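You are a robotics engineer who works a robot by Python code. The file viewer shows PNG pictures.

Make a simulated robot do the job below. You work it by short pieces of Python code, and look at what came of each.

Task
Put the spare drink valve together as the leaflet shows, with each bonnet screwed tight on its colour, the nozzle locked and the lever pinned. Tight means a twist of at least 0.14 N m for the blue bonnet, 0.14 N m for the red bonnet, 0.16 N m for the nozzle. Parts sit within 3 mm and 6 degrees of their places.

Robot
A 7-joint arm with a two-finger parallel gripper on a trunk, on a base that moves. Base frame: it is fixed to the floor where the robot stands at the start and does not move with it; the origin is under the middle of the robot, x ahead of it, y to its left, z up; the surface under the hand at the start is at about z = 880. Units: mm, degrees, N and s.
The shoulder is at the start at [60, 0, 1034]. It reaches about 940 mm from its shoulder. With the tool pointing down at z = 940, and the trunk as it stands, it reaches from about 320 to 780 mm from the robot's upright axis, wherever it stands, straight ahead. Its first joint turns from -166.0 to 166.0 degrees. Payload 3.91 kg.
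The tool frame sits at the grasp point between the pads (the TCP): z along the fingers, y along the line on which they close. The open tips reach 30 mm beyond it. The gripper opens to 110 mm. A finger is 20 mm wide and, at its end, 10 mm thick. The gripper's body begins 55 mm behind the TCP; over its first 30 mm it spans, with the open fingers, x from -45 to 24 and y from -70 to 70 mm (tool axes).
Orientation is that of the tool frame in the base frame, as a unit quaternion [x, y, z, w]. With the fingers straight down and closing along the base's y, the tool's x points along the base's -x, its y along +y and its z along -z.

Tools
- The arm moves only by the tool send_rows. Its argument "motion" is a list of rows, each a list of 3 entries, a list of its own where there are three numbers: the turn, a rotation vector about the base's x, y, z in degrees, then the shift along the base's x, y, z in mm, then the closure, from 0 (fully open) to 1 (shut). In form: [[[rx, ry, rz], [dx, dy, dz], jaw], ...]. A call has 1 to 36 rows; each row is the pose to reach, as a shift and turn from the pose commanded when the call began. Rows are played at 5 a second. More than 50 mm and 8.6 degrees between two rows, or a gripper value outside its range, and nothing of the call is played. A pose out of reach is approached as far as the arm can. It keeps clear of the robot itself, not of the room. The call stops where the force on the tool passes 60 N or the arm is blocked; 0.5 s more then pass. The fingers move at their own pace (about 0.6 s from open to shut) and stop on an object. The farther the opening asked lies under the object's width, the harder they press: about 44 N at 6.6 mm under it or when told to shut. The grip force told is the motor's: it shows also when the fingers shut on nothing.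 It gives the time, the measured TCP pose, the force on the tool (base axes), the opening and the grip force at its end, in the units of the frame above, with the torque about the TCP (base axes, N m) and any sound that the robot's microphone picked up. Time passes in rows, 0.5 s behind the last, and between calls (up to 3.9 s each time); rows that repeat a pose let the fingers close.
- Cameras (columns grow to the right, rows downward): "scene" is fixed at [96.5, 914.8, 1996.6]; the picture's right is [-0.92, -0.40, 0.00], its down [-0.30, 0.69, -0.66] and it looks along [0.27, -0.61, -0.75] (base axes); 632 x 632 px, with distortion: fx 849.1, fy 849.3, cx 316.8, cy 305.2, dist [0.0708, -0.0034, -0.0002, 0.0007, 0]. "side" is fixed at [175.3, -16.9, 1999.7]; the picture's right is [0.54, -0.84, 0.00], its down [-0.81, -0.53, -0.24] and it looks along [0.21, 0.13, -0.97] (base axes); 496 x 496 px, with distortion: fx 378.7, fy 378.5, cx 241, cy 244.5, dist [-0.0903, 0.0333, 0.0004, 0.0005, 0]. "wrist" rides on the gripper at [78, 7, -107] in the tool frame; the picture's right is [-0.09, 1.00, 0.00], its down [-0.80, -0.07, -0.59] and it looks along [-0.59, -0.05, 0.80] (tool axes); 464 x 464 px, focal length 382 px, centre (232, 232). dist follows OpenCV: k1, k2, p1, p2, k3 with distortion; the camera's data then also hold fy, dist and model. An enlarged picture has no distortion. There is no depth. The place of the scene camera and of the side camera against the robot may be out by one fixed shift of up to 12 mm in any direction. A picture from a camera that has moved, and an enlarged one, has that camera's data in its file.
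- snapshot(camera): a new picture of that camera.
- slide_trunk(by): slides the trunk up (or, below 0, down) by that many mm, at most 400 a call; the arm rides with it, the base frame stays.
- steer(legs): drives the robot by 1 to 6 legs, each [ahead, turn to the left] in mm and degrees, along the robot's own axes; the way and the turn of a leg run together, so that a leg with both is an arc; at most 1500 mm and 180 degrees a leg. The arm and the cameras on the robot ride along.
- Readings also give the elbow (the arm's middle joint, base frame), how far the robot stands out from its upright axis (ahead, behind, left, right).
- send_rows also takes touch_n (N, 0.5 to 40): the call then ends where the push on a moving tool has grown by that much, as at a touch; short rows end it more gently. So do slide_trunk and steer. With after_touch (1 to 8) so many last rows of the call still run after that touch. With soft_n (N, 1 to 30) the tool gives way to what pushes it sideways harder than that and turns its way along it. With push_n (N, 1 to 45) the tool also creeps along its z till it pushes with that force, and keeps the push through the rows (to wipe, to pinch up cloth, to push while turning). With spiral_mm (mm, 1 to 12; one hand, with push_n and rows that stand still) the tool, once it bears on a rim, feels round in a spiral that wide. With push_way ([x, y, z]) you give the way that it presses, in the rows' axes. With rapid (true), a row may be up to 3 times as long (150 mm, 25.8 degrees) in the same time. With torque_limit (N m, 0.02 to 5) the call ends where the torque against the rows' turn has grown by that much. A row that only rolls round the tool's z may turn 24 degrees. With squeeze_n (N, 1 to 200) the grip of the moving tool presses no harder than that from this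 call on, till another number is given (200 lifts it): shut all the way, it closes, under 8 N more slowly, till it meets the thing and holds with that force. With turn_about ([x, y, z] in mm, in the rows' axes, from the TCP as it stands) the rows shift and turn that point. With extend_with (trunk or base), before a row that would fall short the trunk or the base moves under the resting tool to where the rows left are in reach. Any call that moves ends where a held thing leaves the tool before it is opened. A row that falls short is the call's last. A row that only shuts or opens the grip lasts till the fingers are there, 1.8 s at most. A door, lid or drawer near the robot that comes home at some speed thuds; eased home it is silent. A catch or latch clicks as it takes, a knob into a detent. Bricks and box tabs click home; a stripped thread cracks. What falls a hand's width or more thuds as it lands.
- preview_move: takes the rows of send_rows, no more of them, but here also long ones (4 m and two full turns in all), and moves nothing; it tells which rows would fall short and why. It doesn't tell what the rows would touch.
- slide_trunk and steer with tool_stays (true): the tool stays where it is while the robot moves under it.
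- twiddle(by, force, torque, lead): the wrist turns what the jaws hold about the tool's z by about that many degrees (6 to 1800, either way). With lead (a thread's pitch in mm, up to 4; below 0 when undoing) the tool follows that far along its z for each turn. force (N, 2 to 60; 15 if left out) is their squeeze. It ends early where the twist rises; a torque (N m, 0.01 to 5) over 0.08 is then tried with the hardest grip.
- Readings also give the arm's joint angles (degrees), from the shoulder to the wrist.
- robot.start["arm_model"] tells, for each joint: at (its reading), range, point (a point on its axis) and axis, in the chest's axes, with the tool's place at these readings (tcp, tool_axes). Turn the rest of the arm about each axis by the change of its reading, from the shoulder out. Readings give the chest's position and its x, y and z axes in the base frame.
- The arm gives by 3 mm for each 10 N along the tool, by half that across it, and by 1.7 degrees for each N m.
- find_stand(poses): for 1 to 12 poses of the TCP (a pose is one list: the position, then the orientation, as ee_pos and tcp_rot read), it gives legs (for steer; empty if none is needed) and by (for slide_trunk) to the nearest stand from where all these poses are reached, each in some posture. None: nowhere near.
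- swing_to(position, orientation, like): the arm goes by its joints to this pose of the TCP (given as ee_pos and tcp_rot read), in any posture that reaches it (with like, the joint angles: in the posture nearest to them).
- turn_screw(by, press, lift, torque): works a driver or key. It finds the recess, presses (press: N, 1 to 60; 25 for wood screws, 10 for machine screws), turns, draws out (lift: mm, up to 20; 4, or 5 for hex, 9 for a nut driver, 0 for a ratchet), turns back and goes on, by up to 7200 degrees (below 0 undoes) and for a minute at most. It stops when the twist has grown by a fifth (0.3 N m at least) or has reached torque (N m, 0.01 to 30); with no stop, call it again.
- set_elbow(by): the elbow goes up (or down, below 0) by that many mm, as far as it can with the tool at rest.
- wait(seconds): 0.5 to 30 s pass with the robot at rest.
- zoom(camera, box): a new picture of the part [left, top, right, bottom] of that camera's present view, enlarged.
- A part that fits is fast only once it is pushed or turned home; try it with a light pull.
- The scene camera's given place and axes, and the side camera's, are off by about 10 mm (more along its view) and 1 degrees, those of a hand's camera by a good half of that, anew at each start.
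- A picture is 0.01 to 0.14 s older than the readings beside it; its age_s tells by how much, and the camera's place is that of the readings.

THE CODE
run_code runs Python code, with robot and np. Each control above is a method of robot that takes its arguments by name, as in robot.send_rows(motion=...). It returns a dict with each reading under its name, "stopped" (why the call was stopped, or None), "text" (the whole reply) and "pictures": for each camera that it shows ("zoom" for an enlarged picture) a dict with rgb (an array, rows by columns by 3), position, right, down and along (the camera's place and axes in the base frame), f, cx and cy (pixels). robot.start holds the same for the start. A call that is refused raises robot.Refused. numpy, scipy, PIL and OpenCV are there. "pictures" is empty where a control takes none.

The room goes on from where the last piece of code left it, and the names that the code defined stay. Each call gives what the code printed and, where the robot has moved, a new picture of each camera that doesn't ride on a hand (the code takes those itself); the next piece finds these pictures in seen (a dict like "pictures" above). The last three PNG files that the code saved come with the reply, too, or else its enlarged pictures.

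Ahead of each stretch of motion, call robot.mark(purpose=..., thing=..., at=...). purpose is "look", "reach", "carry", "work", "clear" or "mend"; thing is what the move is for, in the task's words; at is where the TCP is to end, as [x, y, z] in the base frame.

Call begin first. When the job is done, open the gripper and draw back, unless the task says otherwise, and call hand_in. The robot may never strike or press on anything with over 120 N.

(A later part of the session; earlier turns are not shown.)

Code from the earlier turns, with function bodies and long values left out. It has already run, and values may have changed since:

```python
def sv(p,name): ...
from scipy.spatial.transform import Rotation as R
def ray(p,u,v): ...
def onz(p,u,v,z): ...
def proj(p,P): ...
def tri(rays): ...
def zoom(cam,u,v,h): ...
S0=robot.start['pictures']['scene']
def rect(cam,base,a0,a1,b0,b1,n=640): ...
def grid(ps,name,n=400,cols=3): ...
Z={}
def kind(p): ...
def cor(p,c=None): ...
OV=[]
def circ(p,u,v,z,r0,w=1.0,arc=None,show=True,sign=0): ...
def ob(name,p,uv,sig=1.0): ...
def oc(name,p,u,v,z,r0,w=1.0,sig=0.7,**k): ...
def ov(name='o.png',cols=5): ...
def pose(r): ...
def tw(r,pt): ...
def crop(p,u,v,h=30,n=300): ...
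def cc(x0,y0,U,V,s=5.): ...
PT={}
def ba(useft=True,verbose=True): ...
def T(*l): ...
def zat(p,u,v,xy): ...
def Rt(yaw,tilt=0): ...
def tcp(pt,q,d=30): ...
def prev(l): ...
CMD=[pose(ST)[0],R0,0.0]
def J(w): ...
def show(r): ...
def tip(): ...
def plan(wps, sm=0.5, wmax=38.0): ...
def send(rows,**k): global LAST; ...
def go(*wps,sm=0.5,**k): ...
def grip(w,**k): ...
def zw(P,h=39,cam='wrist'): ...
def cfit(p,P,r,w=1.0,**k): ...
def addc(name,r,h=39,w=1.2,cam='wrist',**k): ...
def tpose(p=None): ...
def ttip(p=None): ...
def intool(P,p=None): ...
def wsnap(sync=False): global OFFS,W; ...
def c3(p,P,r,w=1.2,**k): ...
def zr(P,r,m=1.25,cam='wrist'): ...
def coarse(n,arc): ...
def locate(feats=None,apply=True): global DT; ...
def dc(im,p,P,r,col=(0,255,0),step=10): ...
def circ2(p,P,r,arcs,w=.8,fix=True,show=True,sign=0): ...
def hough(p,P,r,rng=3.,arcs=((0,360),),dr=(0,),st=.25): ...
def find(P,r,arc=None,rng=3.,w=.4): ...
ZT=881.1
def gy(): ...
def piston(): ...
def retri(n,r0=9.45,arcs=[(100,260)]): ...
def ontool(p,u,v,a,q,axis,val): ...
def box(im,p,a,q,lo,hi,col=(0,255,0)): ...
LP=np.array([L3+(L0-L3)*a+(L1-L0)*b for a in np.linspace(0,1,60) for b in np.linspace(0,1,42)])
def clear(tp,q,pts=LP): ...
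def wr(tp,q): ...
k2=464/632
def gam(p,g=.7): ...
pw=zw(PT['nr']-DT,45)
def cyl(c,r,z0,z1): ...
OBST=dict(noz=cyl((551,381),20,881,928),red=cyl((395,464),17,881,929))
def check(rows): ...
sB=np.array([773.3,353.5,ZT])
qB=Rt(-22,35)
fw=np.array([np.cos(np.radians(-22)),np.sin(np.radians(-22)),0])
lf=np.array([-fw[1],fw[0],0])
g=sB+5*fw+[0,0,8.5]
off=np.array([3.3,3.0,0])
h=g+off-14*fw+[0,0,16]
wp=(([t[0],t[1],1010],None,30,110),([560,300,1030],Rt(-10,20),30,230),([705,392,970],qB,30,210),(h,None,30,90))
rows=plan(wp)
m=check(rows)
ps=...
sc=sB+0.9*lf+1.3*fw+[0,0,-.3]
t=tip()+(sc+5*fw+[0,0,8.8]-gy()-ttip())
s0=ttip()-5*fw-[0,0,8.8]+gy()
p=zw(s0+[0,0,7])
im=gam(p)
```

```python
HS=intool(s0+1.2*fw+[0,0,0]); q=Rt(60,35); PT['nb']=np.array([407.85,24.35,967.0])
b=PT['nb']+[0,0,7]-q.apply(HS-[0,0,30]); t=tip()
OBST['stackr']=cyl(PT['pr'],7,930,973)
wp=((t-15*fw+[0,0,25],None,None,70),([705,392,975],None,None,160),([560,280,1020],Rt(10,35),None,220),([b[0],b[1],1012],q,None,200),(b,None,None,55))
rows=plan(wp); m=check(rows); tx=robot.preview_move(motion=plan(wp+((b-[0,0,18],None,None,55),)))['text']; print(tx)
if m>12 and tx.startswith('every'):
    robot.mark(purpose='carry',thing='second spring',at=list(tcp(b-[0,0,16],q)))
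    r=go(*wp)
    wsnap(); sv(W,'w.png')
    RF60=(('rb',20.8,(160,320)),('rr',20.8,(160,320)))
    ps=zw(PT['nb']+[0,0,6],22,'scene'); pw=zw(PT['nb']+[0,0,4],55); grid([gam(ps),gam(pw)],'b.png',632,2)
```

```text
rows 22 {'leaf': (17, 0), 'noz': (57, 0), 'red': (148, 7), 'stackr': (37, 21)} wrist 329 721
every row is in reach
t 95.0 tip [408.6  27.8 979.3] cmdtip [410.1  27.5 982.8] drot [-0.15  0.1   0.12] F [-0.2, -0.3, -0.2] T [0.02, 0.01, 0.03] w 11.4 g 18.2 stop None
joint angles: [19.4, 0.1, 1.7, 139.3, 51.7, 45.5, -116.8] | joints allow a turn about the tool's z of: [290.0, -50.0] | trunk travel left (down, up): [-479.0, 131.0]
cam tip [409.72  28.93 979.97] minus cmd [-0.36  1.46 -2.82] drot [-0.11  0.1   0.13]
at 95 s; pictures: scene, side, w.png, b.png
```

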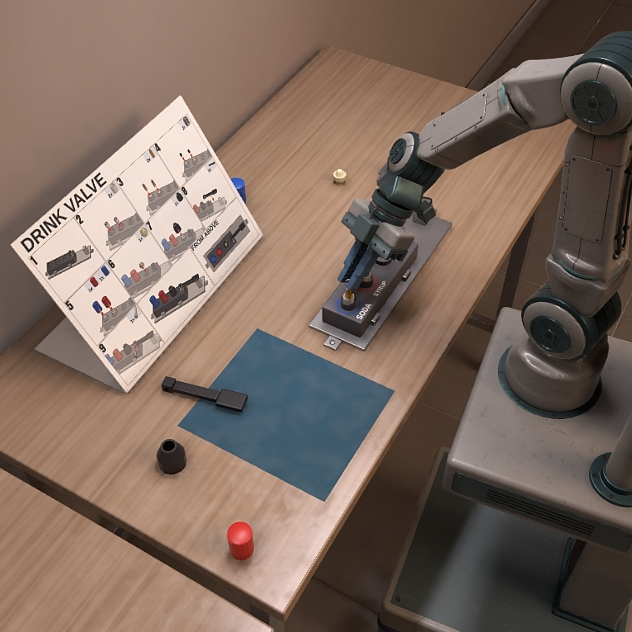

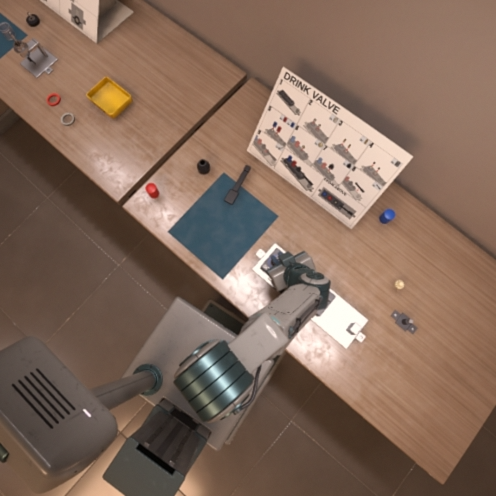

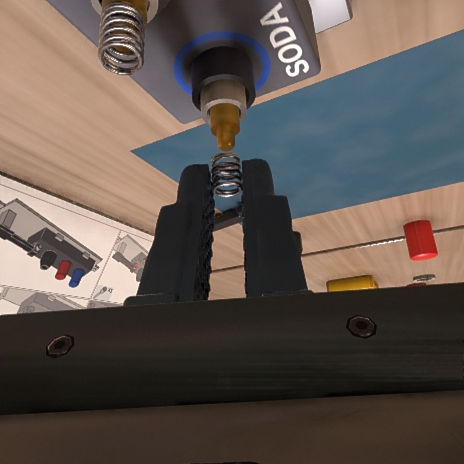

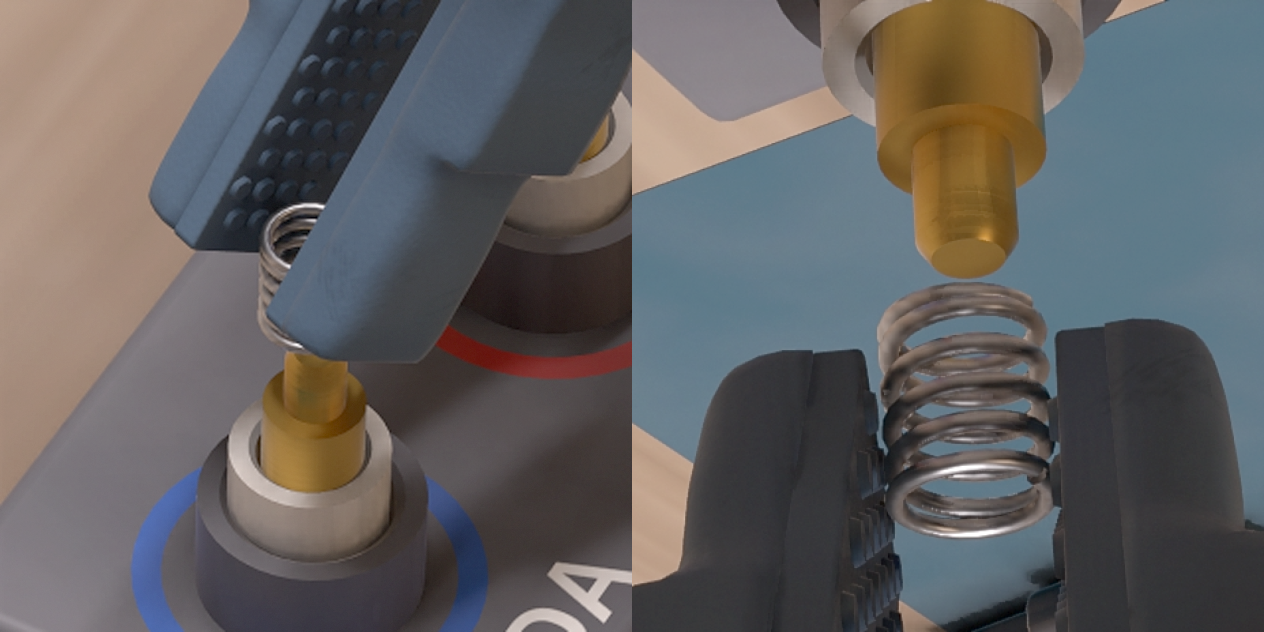

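```python
locate((('rb',20.8,(170,330)),),apply=False)
c2,_=hough(pw,PT['nb']-DT,2.6,2); c2,r2,e2=circ2(pw,c2,2.6,[(0,360)],.3)
o=cor(S0)['position']; d=np.array([408.06,23.747,966.3])-o; d/=np.linalg.norm(d); N,e=tri([(o,d),(r2[0]+DT,r2[1])]); print('nub',N,e)
o2,d2=ray(cor(pw),(970-632)*k2,496*k2); o2=o2+DT
ims=[]
for z in (985.5,985,984.5,984):
    X=o2+d2*(z-o2[2])/d2[2]; print(X,X-N); im=gam(ps); dc(im,ps,X,5.2); dc(im,ps,X-[0,0,12.9],5.2,(255,0,0)); ims.append(crop(dict(rgb=im),305,280,90,500))
grid(ims,'a.png',500,2); ov()
```

```text
rb [-1.57  1.26  0.  ] r 20.651 e 0.014 t by radius [ 1.06 -2.06  0.86]
DT [ 1.06 -2.06  0.86] 0.014151546702660056 true tip [410.78  26.87 980.82] minus cmd [ 0.69 -0.59 -1.97]
nub [407.943  24.133 966.765] [0.03, 0.03]
[407.932  22.496 985.5  ] [-0.011 -1.638 18.735]
[408.512  23.371 985.   ] [ 0.569 -0.762 18.235]
[409.091  24.246 984.5  ] [ 1.148  0.113 17.735]
[409.671  25.121 984.   ] [ 1.728  0.988 17.235]
at 95 s; pictures: a.png, o.png
```

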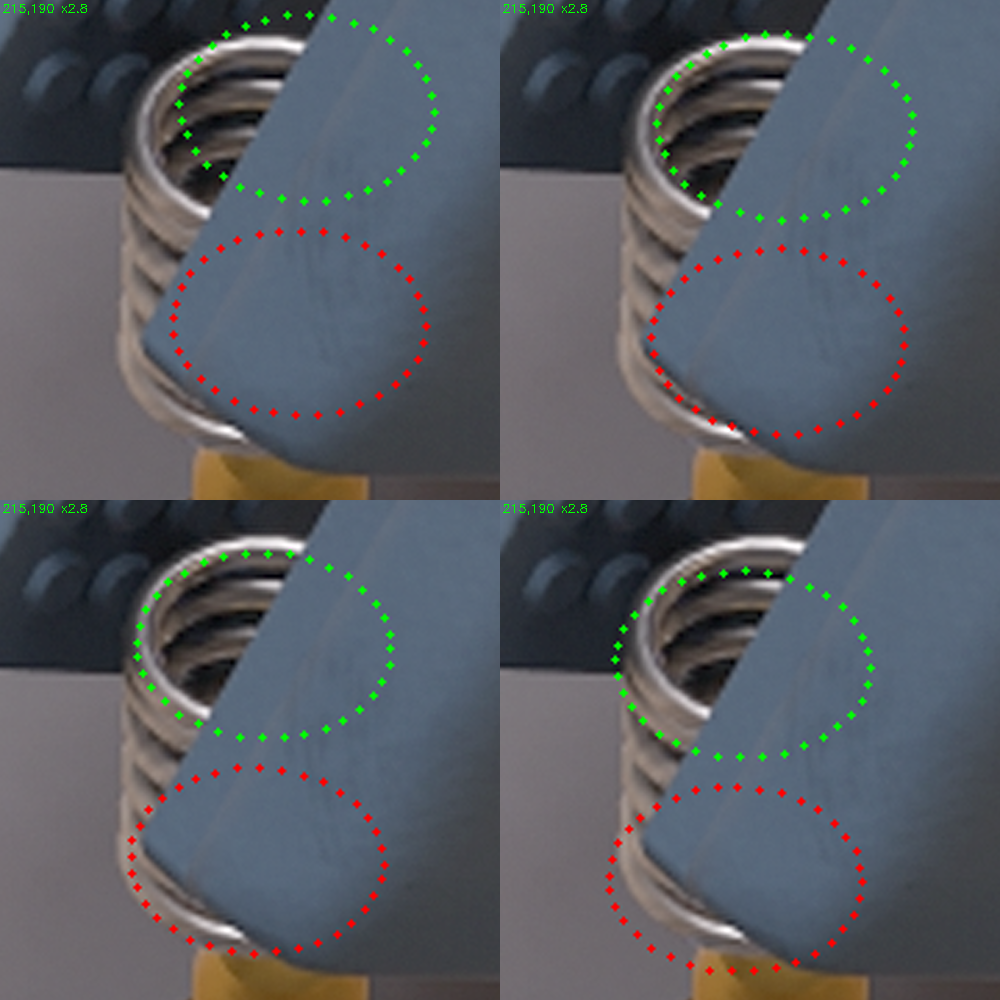

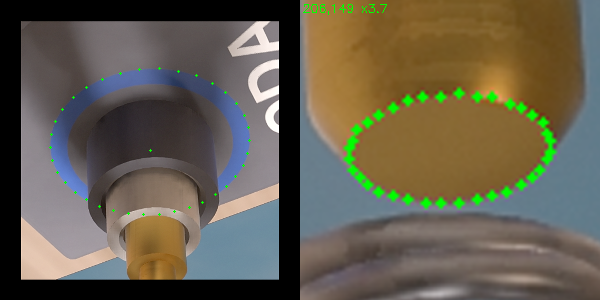

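```python
CMD[0]=tcp(ttip()+DT,CMD[1])
t=tip()+[-1.05,0.15,-1.5]
r=go((t,None,None,7),(t-[0,0,12.1],None,None,15),sm=.25,touch_n=9)
wsnap(); locate((('rb',20.8,(170,330)),),apply=bool(r['stopped'])); OV.clear()
ps=zw(PT['nb'],22,'scene'); pw=zw(PT['nb']-DT,55); grid([gam(ps),gam(pw)],'b.png',632,2)
```

```text
t 96.7 tip [407.5  26.5 965.6] cmdtip [409.7  27.  967.2] drot [0.02 0.03 0.19] F [-0.2, 1.0, 1.9] T [0.06, -0.02, 0.0] w 11.4 g 17.7 stop None
joint angles: [19.4, 1.9, 1.6, 140.3, 53.9, 43.9, -120.0] | joints allow a turn about the tool's z of: [290.0, -50.0] | trunk travel left (down, up): [-479.0, 131.0]
cam tip [409.05  27.87 967.24] minus cmd [-0.67  0.85  0.02] drot [-0.07  0.01  0.21]
rb [-1.42  1.44  0.  ] r 20.740 e 0.018 t by radius [ 1.21 -1.77  0.31]
DT [ 1.21 -1.77  0.31] 0.018238555152210623 true tip [410.26  26.11 967.55] minus cmd [ 0.54 -0.92  0.33]
at 97 s; pictures: scene, side, b.png
```

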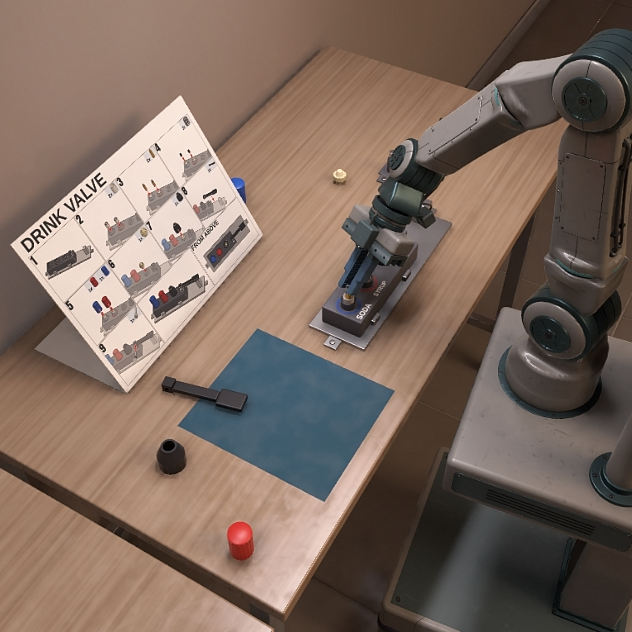

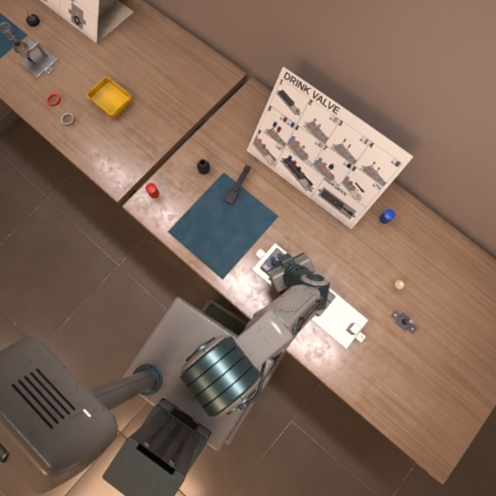

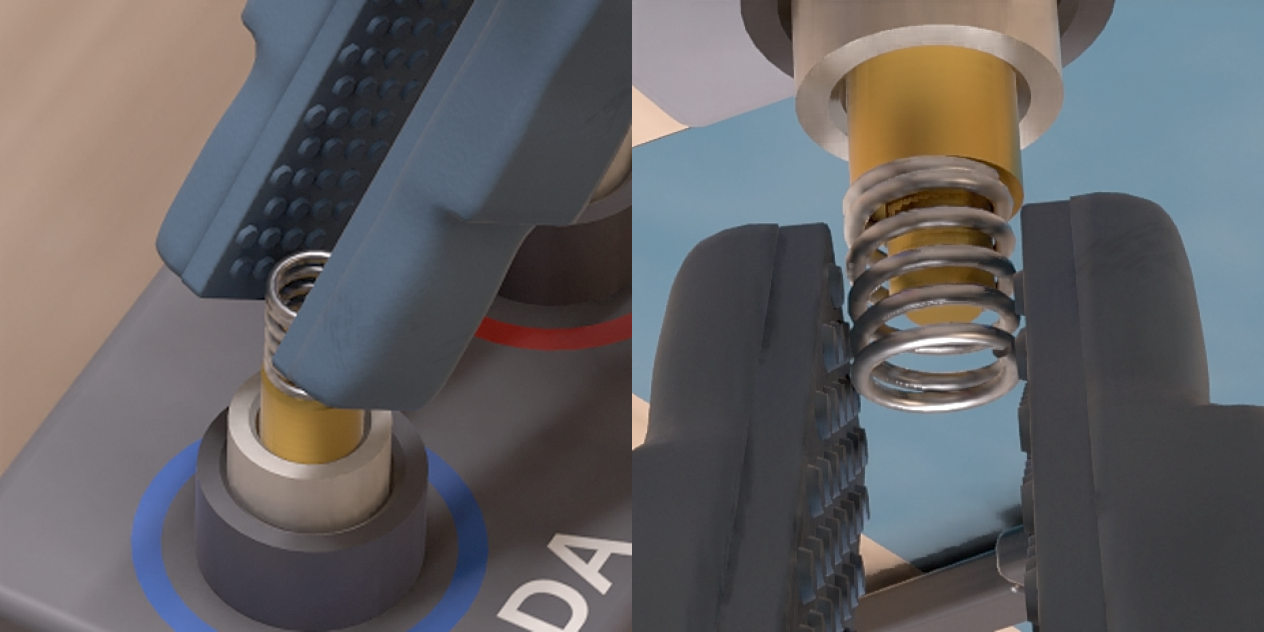

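```python
bR=np.array([394.9,464.4,927.]); t=tip(); del OBST['red']
robot.mark(purpose='clear',thing='second spring',at=list(CMD[0]))
grip(28)
robot.mark(purpose='reach',thing='red bonnet',at=[395,464,937])
r=go(([t[0],t[1],1003],None,28,100),([bR[0],bR[1]-15,1000],Rt(90,0),58,240),([bR[0],bR[1],965],None,58,130),([bR[0],bR[1],935],None,58,80))
wsnap(); sv(W,'w.png'); P=find(bR,16.85,rng=5)
ims=[]
for m in ('pb','pr'):
    ps=zw(PT[m]+[0,0,12],25,'scene'); im=gam(ps); dc(im,ps,[*PT[m][:2],971.5],5.2); ims.append(im)
grid(ims,'a.png',632,2); ov()
```

```text
t 97.2 tip [407.5  26.4 965.3] cmdtip [409.7  27.  967.2] drot [0.02 0.03 0.19] F [-0.4, 0.0, -0.2] T [0.0, 0.01, 0.04] w 28.7 g 0.0 stop None
mean force: [-0.09, 0.21, 0.98] | joint angles: [19.4, 2.0, 1.6, 140.4, 54.0, 43.8, -120.2] | joints allow a turn about the tool's z of: [290.0, -50.0] | trunk travel left (down, up): [-479.0, 131.0]
t 101.1 tip [392.4 463.6 932.4] cmdtip [394.9 464.4 935. ] drot [-0.08  0.08  0.16] F [1.1, 0.3, -0.6] T [0.0, 0.01, 0.02] w 58.0 g 0.0 stop None
joint angles: [-36.4, 38.4, 27.2, 86.0, -19.1, 60.2, -22.1] | joints allow a turn about the tool's z of: [250.0, -170.0] | trunk travel left (down, up): [-479.0, 131.0]
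cam tip [392.03 465.67 931.74] minus cmd [-2.87  1.27 -3.26] drot [-0.11  0.09  0.26]
find: at z [392.64 467.94 927.  ] r 16.470 e 0.023 by radius [392.84 469.68 923.81] rel tip [ 0.81  4.01 -7.93]
at 101 s; pictures: scene, side, w.png, a.png, o.png
```

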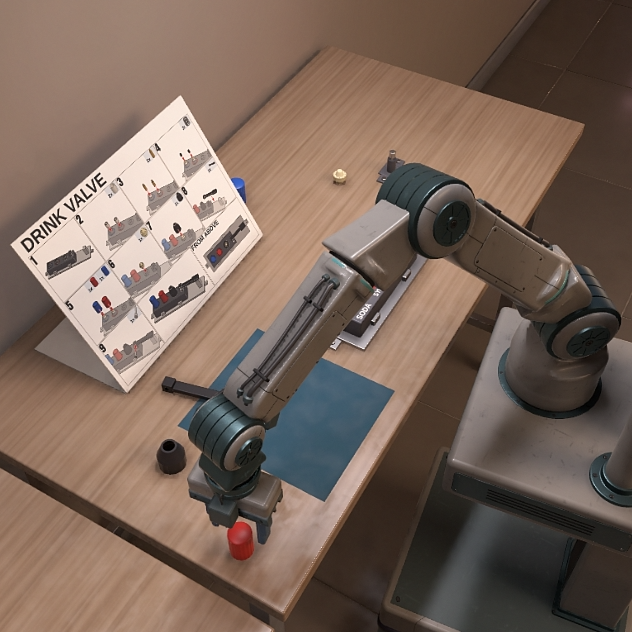

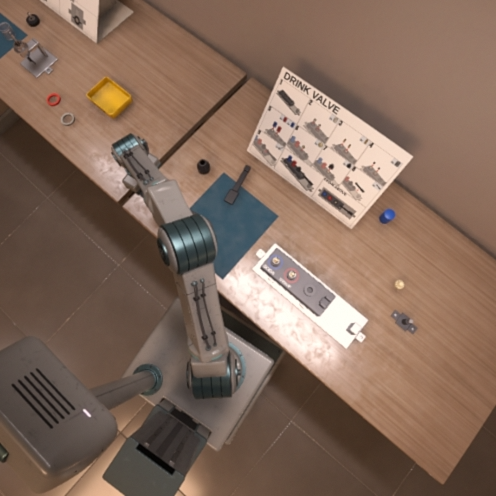

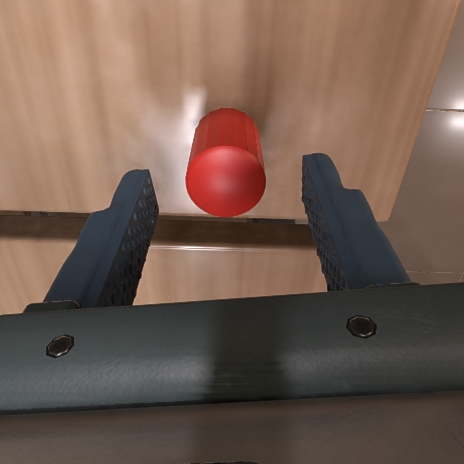

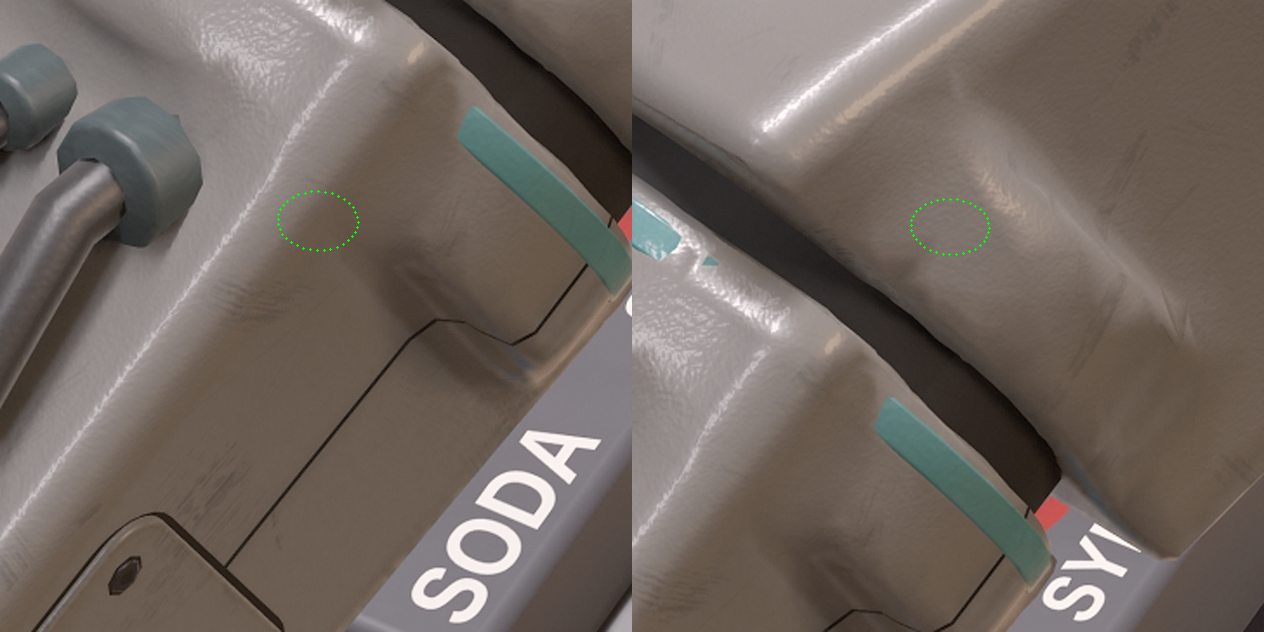

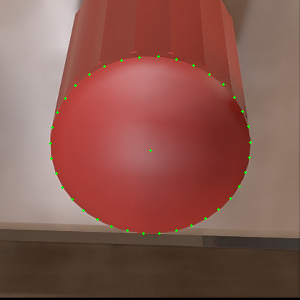

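```python
u1=circ(Z['f'],310,244,927,16.85,.8); u2=circ(Z['o'],245,238,927,16.85,1.2); X,e=T(('f',*u1[0]),('o',*u2[0])); print(u1,u2,X,e)
DT=X-P; print(DT,ttip()+DT)
ps=zw(bR+[0,0,5],45,'scene'); im=gam(ps); a,q=tpose(); box(im,ps,a+DT,q,(-10,29,5),(10,39,30)); box(im,ps,a+DT,q,(-10,-39,5),(10,-29,30)); dc(im,ps,X,16.85); dc(im,ps,[X[0],X[1],ZT],16.85)
pw=zw(P-[0,0,20],70); i2=gam(pw); dc(i2,pw,P,16.85); dc(i2,pw,np.array([X[0],X[1],ZT])-DT,16.85)
grid([im,i2,zw(PT['rr']+[4,30,30],22,'side')],'a.png',632,3); OV.clear()
```

```text
(array([310.439, 243.804]), array([394.831, 464.456, 927.   ]), np.float64(16.85457300428761), 0.01665245761877231) (array([243.118, 237.694]), array([394.625, 465.24 , 927.   ]), np.float64(16.772800439510696), 0.03889781426497717) [394.501 464.844 927.913] [0.06, 0.06]
[ 1.663 -4.836  4.1  ] [393.689 460.834 935.841]
at 101 s; pictures: a.png
```

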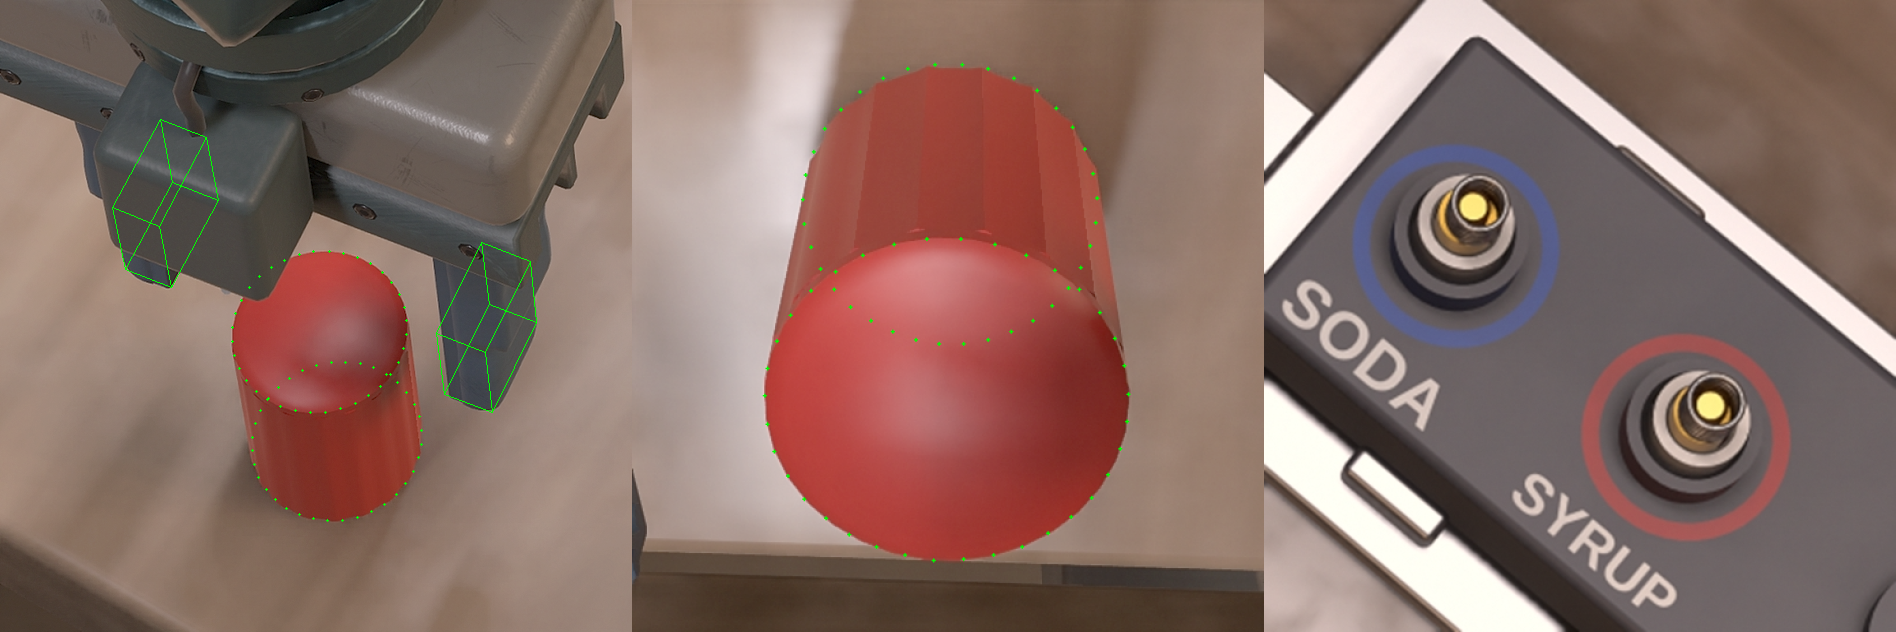

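```python
t=tip()+(P-ttip())+[0,0,-20]-gy()
r=go((t+[0,0,20],None,None,35),(t,None,None,50),sm=.3)
r=grip(0,squeeze_n=35)
wsnap(); P=find(ttip()+gy()+[0,0,20],16.85,rng=2); HS=intool(P); print(HS)
if 30<r['gripper_width']<36:
    q=Rt(140,0); b=PT['pr']-q.apply([HS[0],HS[1],0]); t=tip()
    wp=(([t[0],t[1],965],None,None,150),([395,390,1025],Rt(95,0),None,220),([b[0],b[1],1030],q,None,240),([b[0],b[1],984],None,None,60))
    print(robot.preview_move(motion=plan(wp))['text'])
    robot.mark(purpose='carry',thing='red bonnet',at=[b[0],b[1],995])
    r=go(*wp)
    wsnap(); sv(W,'w.png')
    def rf(yaw,h=80): return (('rb',20.8,(180+yaw-h,180+yaw+h)),('rr',20.8,(180+yaw-h,180+yaw+h)))
    locate(rf(140)[1:],apply=False)
    a,q=tpose(); P=find(a+q.apply(HS),16.85,rng=1); print(P+DT,intool(P))
    ps=zw(PT['pr']+[0,0,10],30,'scene'); im=gam(ps); dc(im,ps,P+DT-[0,0,46.8],16.85); sv(dict(rgb=im),'a.png'); ov()
```

```text
t 102.5 tip [394.  468.4 904.1] cmdtip [396.1 468.4 907.1] drot [-0.08  0.08  0.16] F [0.0, 0.0, -0.1] T [-0.03, -0.01, 0.03] w 58.0 g 0.1 stop None
joint angles: [-37.2, 41.0, 26.3, 86.2, -20.1, 57.5, -21.4] | joints allow a turn about the tool's z of: [250.0, -170.0] | trunk travel left (down, up): [-479.0, 131.0]
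t 103.9 tip [394.4 468.  904.1] cmdtip [396.1 468.4 907.1] drot [-0.16  0.16  0.16] F [-0.3, 0.0, 0.4] T [-0.01, -0.02, 0.02] w 33.0 g 34.9 stop None
mean force: [-0.14, 0.2, -0.15] | joint angles: [-37.2, 41.1, 26.3, 86.1, -20.1, 57.6, -21.4] | joints allow a turn about the tool's z of: [250.0, -170.0] | trunk travel left (down, up): [-479.0, 131.0]
cam tip [396.8  469.31 904.91] minus cmd [ 0.74  0.9  -2.17] drot [-0.13  0.11  0.25]
find: at z [396.64 468.7  924.91] r 16.950 e 0.029 by radius [396.6  468.27 925.58] rel tip [-0.2  -1.04 20.67]
[1.084 0.246 9.333]
every row is in reach
t 108.2 tip [396.9 -36.  982.8] cmdtip [399.4 -33.9 984. ] drot [ 0.07 -0.15  0.12] F [0.1, 0.6, 0.3] T [0.01, 0.02, -0.04] w 33.0 g 34.3 stop None
joint angles: [16.8, 1.3, 11.0, 128.5, -0.3, 50.1, -145.8] | joints allow a turn about the tool's z of: [310.0, -20.0] | trunk travel left (down, up): [-479.0, 131.0]
cam tip [399.   -32.91 983.59] minus cmd [-0.42  1.02 -0.41] drot [ 0.04 -0.15  0.11]
rr [-2.61  1.04  0.  ] r 20.748 e 0.019 t by radius [ 2.74 -1.18  0.47]
DT [ 2.74 -1.18  0.47] 0.01916560621556407 true tip [401.75 -34.09 984.07] minus cmd [ 2.32 -0.16  0.07]
find: at z [ 399.66  -33.86 1004.26] r 16.836 e 0.020 by radius [ 399.62  -33.81 1004.17] rel tip [ 0.62 -0.91 20.58]
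[ 402.363  -34.992 1004.644] [1.087 0.252 9.425]
at 108 s; pictures: scene, side, w.png, a.png, o.png
```

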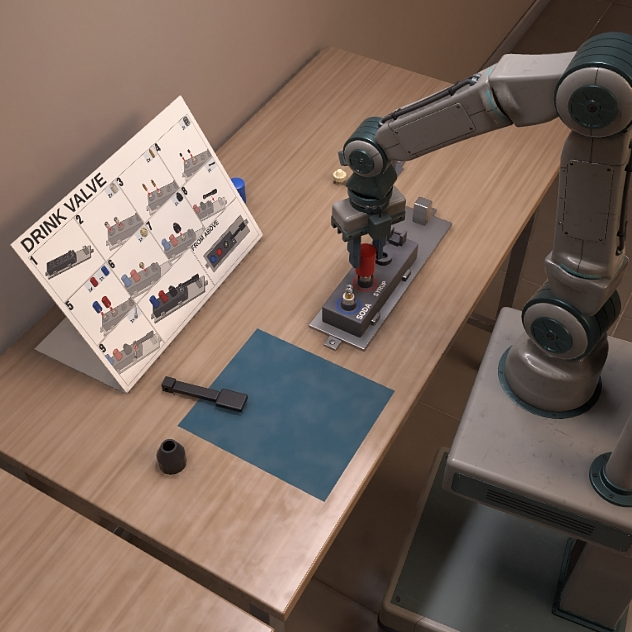

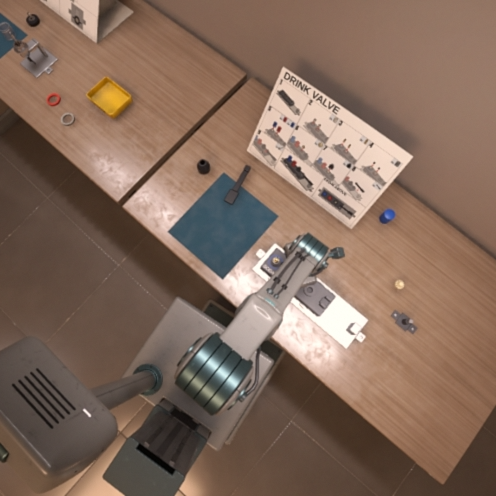

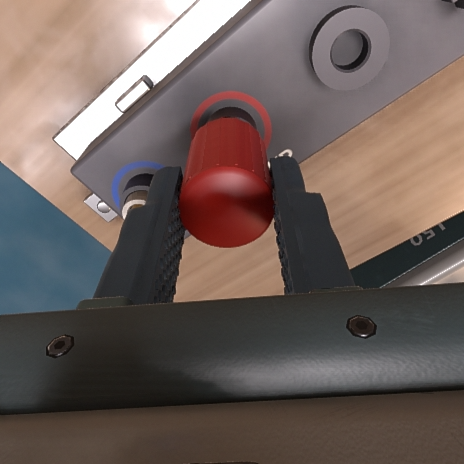

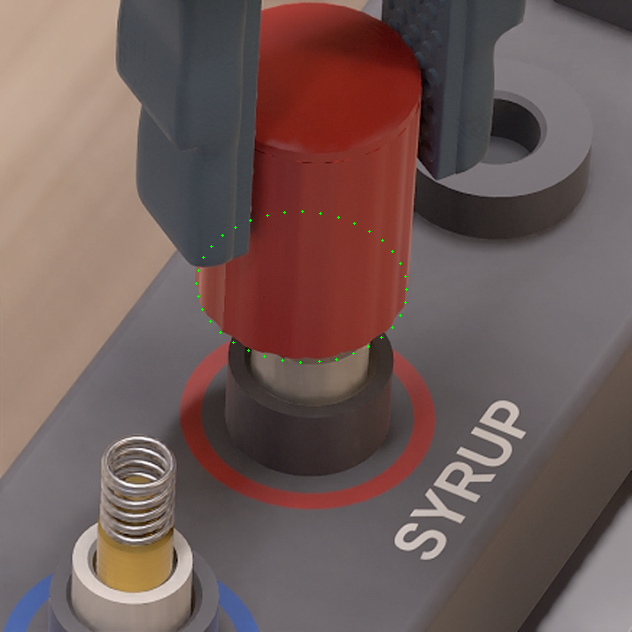

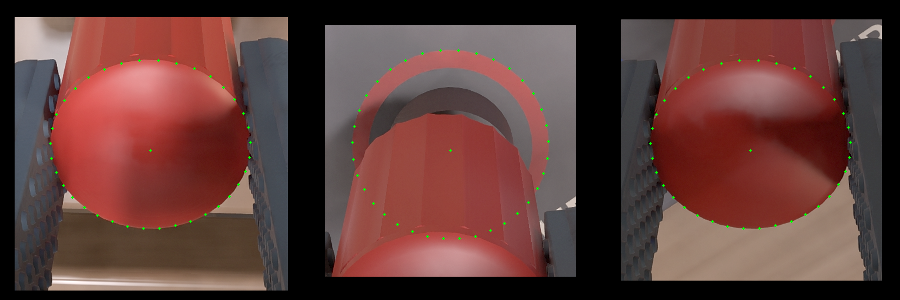

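```python
def bonnet(r0=16.85):
    a,q=tpose(); P=find(a+q.apply(HS),r0,rng=1); ps=zw(P+DT,30,'scene'); c1,r1,e1=circ2(ps,P+DT,r0,[(0,360)],.7)
    o=cor(W)['position']; d=P-o; d/=np.linalg.norm(d); X,e=tri([r1,(o+DT,d)]); print('wrist',P+DT,'scene',c1,'tri',X,e,'in tool',intool(X-DT)); return X
X=bonnet(); OV.clear()
CMD[0]=tcp(ttip()+DT,CMD[1]); d=PT['pr']-X; print(d)
if np.hypot(d[0]+2.1,d[1]-.2)<.8:
    t=tip()+[d[0]-.2,d[1],-8]
    r=go((t,None,None,22),(t-[0,0,16],None,None,14),sm=.25,touch_n=9)
    wsnap(); locate(rf(140)[1:]); X=bonnet(); OV.clear()
    ps=zw(PT['pr']+[0,0,10],30,'scene'); sv(dict(rgb=gam(ps)),'a.png')
```

```text
find: at z [ 399.66  -33.86 1004.26] r 16.837 e 0.019 by radius [ 399.62  -33.81 1004.17] rel tip [ 0.62 -0.91 20.58]
wrist [ 402.364  -34.992 1004.647] scene [ 402.376  -35.423 1004.647] tri [ 402.379  -35.138 1004.882] [0.09, 0.09] in tool [1.194 0.354 9.187]
[ -2.284   0.328 -62.735]
t 110.4 tip [394.  -33.  967.3] cmdtip [393.9 -33.  967.3] drot [ 0.07 -0.15  0.12] F [0.7, 0.6, 1.5] T [0.01, 0.01, 0.04] w 33.0 g 34.1 stop stopped in row 8: the force on the tool changed by as much as was asked; the commanded pose now lies on the row's line, as far along as the tool got
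joint angles: [16.5, 2.3, 11.1, 130.6, -0.6, 47.0, -145.2] | joints allow a turn about the tool's z of: [320.0, -20.0] | trunk travel left (down, up): [-479.0, 131.0] | stopped in row 8: the force on the tool changed by as much as was asked; the commanded pose now lies on the row's line, as far along as the tool got
cam tip [394.88 -31.74 966.99] minus cmd [ 0.98  1.26 -0.31] drot [-0.06 -0.05  0.2 ]
rr [-2.89 -0.13  0.  ] r 20.675 e 0.014 t by radius [ 3.18 -0.18  1.04]
DT [ 3.18 -0.18  1.04] 0.014127066586663517 true tip [398.06 -31.92 968.03] minus cmd [4.16 1.08 0.73]
find: at z [395.57 -32.65 987.66] r 16.837 e 0.019 by radius [395.53 -32.61 987.57] rel tip [ 0.65 -0.87 20.58]
wrist [398.715 -32.79  988.611] scene [398.276 -32.838 988.611] tri [398.475 -32.816 988.5  ] [0.2, 0.2] in tool [0.921 0.432 9.531]
at 110 s; pictures: scene, side, a.png
```

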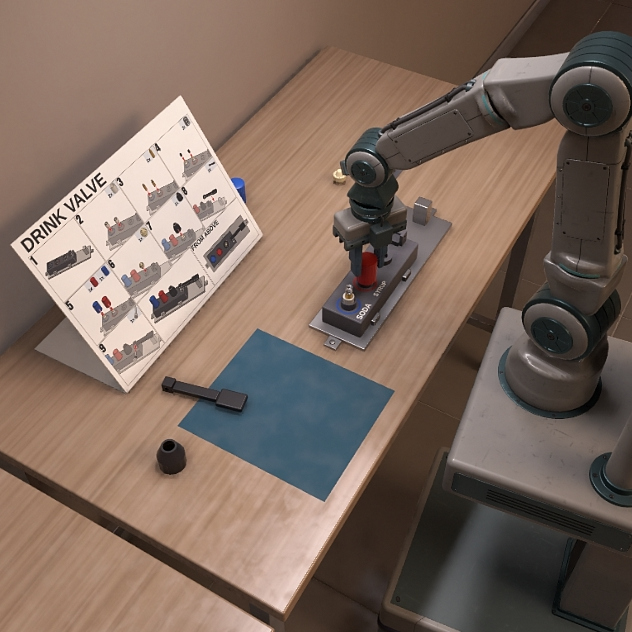

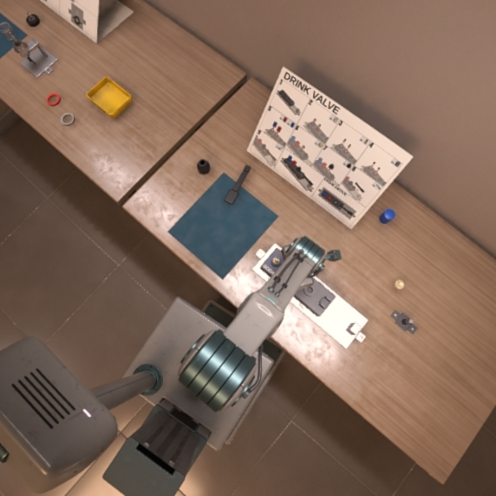

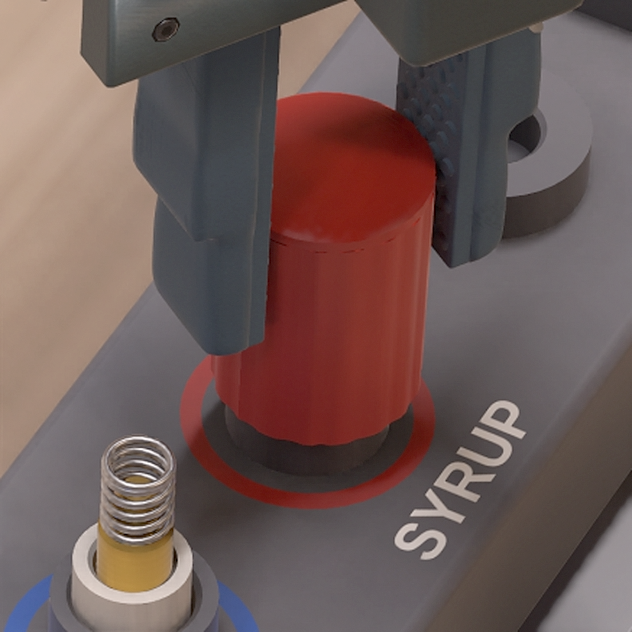

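```python
d=PT['pr']-X
t=tip()+[d[0]*.9,d[1]*.9,0.6]
r=go((t,None,None,7),(t-[0,0,8],None,None,10),sm=.2,touch_n=9)
wsnap(); locate(rf(140)[1:]); X=bonnet(); OV.clear()
ps=zw(PT['pr']+[0,0,10],30,'scene'); sv(dict(rgb=gam(ps)),'a.png')
```

```text
t 111.9 tip [395.9 -35.2 958.4] cmdtip [399.5 -33.7 960.6] drot [ 0.11 -0.04  0.12] F [1.8, 0.8, -0.1] T [0.05, -0.04, 0.02] w 33.0 g 35.1 stop None
joint angles: [16.6, 3.4, 10.9, 130.8, -0.8, 45.8, -145.2] | joints allow a turn about the tool's z of: [320.0, -20.0] | trunk travel left (down, up): [-479.0, 131.0]
cam tip [397.26 -34.64 958.66] minus cmd [-2.26 -0.93 -1.97] drot [-0.04 -0.1   0.14]
rr [-1.78 -1.44  0.  ] r 20.548 e 0.019 t by radius [2.39 0.8  2.  ]
DT [2.39 0.8  2.  ] 0.019359287821097974 true tip [399.65 -33.84 960.66] minus cmd [ 0.13 -0.13  0.03]
find: at z [398.03 -35.66 979.33] r 16.813 e 0.022 by radius [397.92 -35.54 979.08] rel tip [ 0.66 -0.9  20.42]
wrist [400.31  -34.744 981.082] scene [400.054 -34.88  981.082] tri [400.173 -34.796 981.076] [0.14, 0.14] in tool [1.051 0.383 9.584]
at 112 s; pictures: scene, side, a.png
```

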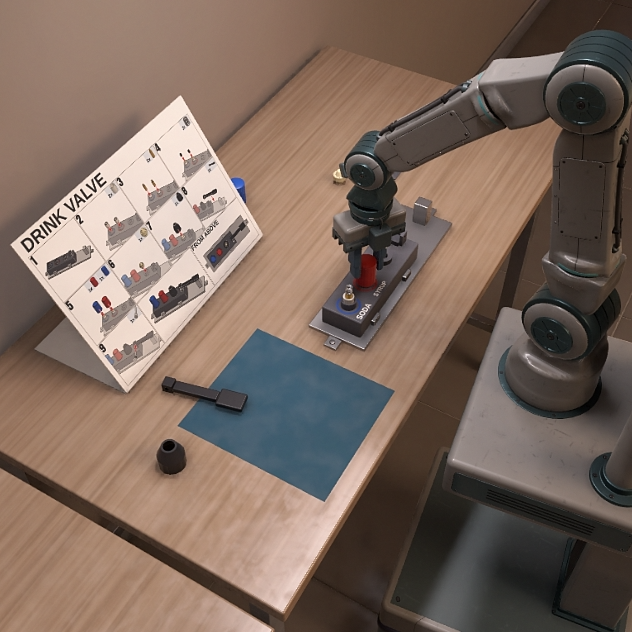

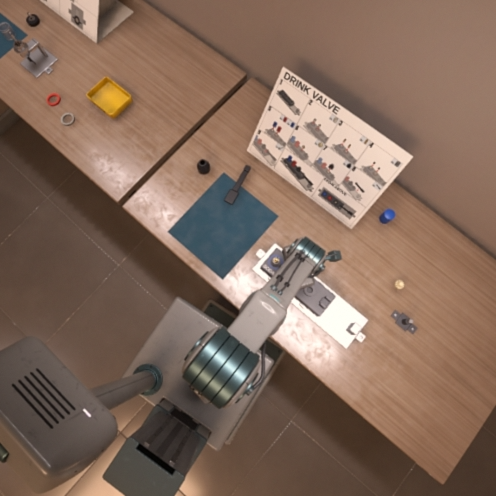

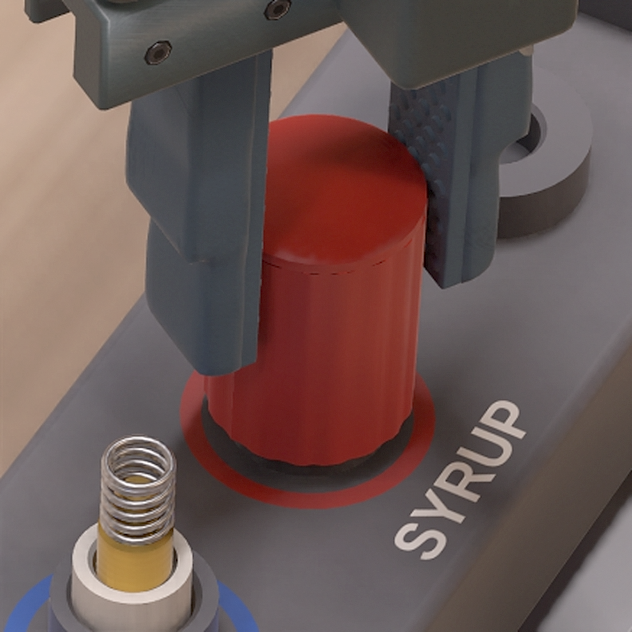

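```python
robot.mark(purpose='work',thing='red bonnet',at=[400,-35,986])
ax=(X-CMD[0]); ax[2]=0; print(ax)
def turnrows(tot,step=15):
    n=int(np.ceil(abs(tot)/step))+1; w=np.ones(n); w[0]=w[-1]=.5; a=np.cumsum(w)/w.sum()*tot
    return [[[0,0,float(x)],[0,0,0],1.] for x in a]
rows=[[[0,0,0],[0,0,0],1.]]*2+turnrows(-300)
try: r=send(rows,push_n=6,torque_limit=0.12,squeeze_n=15,turn_about=ax.tolist())
except robot.Refused as e: print(e)
def yaw(): 
    x=CMD[1].apply([-1,0,0]); return np.degrees(np.arctan2(x[1],x[0]))
wsnap(); sv(W,'w.png'); print(yaw()); locate(rf(yaw())[1:],apply=False); X=bonnet(); ov()
ps=zw(PT['pr']+[0,0,10],30,'scene'); sv(dict(rgb=gam(ps)),'a.png')
```

```text
[ 0.524 -0.952  0.   ]
t 116.9 tip [395.  -37.4 957.1] cmdtip [395.  -37.4 957.1] drot [0. 0. 0.] F [-0.5, -0.2, 6.0] T [0.01, 0.04, 0.02] w 33.2 g 15.0 stop None
joint angles: [0.8, 3.6, -5.5, 130.9, 0.5, 45.5, 152.9] | joints allow a turn about the tool's z of: [20.0, -320.0] | trunk travel left (down, up): [-479.0, 131.0]
cam tip [395.77 -37.95 958.46] minus cmd [ 0.77 -0.55  1.36] drot [ 0.03 -0.18 -0.01]
-159.6055888578175
rr [-3.02 -3.17  0.  ] r 20.728 e 0.015 t by radius [3.27 3.23 0.57]
DT [3.27 3.23 0.57] 0.015082837951334582 true tip [399.03 -34.72 959.03] minus cmd [4.03 2.68 1.93]
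find: at z [396.99 -37.78 979.13] r 16.805 e 0.020 by radius [396.81 -37.83 978.83] rel tip [ 1.04  0.12 20.37]
wrist [400.073 -34.593 979.399] scene [400.085 -34.932 979.399] tri [400.081 -34.651 979.567] [0.11, 0.11] in tool [1.066 0.317 9.467]
at 117 s; pictures: scene, side, w.png, o.png, a.png
```

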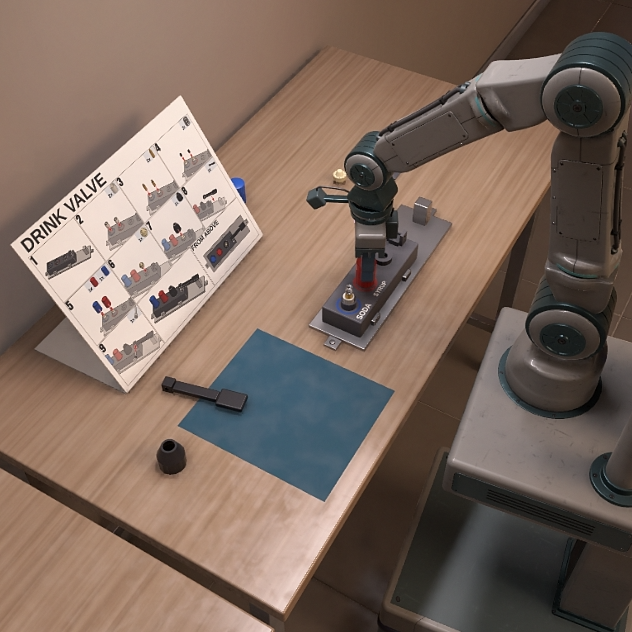

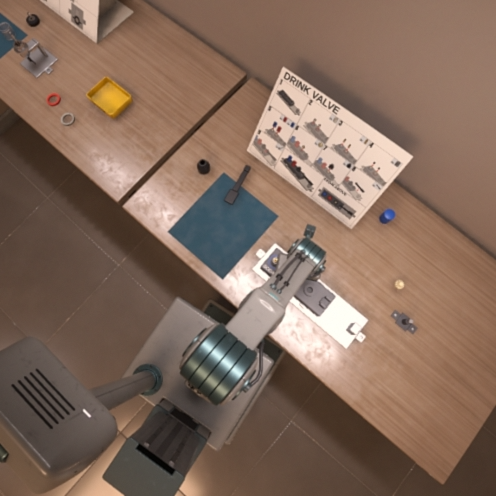

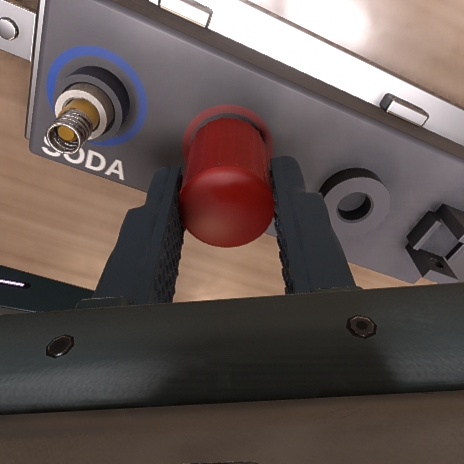

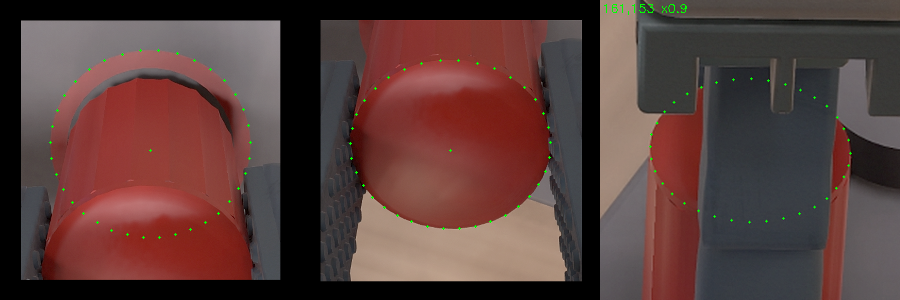

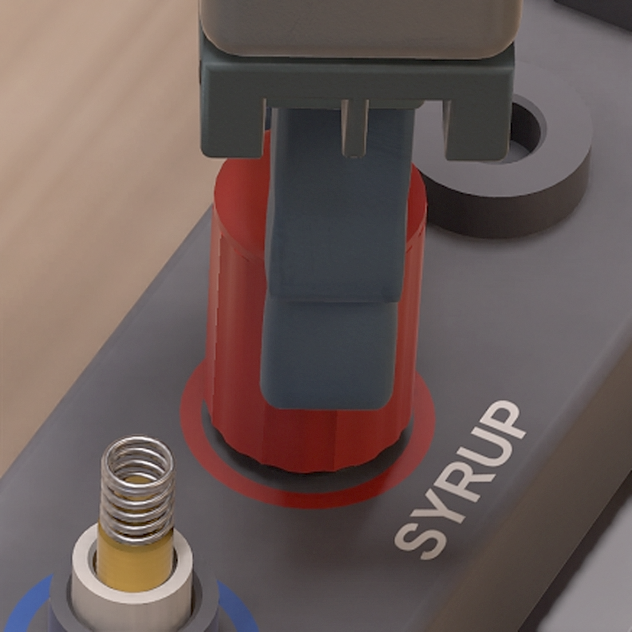

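```python
def windback(tot,shift,w=42):
    n=int(np.ceil(abs(tot)/23.))+1; wt=np.ones(n); wt[0]=wt[-1]=.5; a=np.cumsum(wt)/wt.sum()*tot
    return [[[0,0,0],[0,0,0],J(w)],[[0,0,0],list(shift),J(w)]]+[[[0,0,float(x)],list(shift),J(w)] for x in a]
CMD[1]=Rt(-160); CMD[0]=tcp(ttip()+DT,CMD[1])
sh=CMD[1].apply([1.0,0,0])
r=send(windback(300,sh))
r=grip(0,squeeze_n=10)
rows=turnrows(-300)
r=send(rows,push_n=4,torque_limit=0.1,squeeze_n=10)
wsnap(); print(yaw()); locate(rf(yaw())[1:],apply=True); HS=np.array([0,.35,9.5]); a,q=tpose(); HS=intool(find(a+q.apply(HS),16.85,rng=2)); X=bonnet(); ov()
ps=zw(PT['pr']+[0,0,10],30,'scene'); sv(dict(rgb=gam(ps)),'a.png')
```

```text
t 121.4 tip [395.8 -35.5 955. ] cmdtip [400.  -34.4 959. ] drot [0.01 0.36 0.48] F [0.1, 0.4, 0.9] T [0.01, -0.01, -0.04] w 42.3 g 0.0 stop None
joint angles: [14.5, 4.1, 8.8, 130.8, -0.8, 45.4, -145.6] | joints allow a turn about the tool's z of: [320.0, -30.0] | trunk travel left (down, up): [-479.0, 131.0]
t 122.5 tip [394.3 -35.6 956.4] cmdtip [400.  -34.4 959. ] drot [0.19 0.18 0.12] F [0.3, -0.1, 0.0] T [0.0, -0.01, 0.02] w 33.7 g 12.0 stop None
mean force: [-0.11, 0.19, 0.13] | joint angles: [14.5, 4.2, 8.7, 130.7, -0.8, 45.4, -145.4] | joints allow a turn about the tool's z of: [320.0, -30.0] | trunk travel left (down, up): [-479.0, 131.0]
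t 127.1 tip [397.  -36.  952.6] cmdtip [397.  -36.  952.6] drot [0. 0. 0.] F [1.2, -3.1, 3.5] T [0.03, 0.02, 0.05] w 33.5 g 11.8 stop None
joint angles: [-2.5, 4.3, -8.7, 131.0, 0.6, 44.8, 153.3] | joints allow a turn about the tool's z of: [20.0, -330.0] | trunk travel left (down, up): [-479.0, 131.0]
cam tip [397.29 -35.47 952.7 ] minus cmd [0.33 0.56 0.1 ] drot [ 0.04 -0.05  0.03]
-159.9644051162409
rr [-2.04 -0.95  0.  ] r 20.555 e 0.018 t by radius [2.89 1.16 1.87]
DT [2.89 1.16 1.87] 0.018079459885586017 true tip [400.18 -34.31 954.57] minus cmd [3.22 1.72 1.97]
find: at z [395.44 -36.16 973.2 ] r 17.287 e 0.018 by radius [397.31 -35.7  976.05] rel tip [ 0.02 -0.23 23.35]
find: at z [397.31 -35.7  976.05] r 16.845 e 0.020 by radius [397.28 -35.71 976.01] rel tip [-0.   -0.24 23.32]
wrist [400.176 -34.547 977.887] scene [400.014 -34.751 977.887] tri [400.066 -34.637 977.87 ] [0.11, 0.11] in tool [-0.255  0.348  6.701]
at 127 s; pictures: scene, side, o.png, a.png
```

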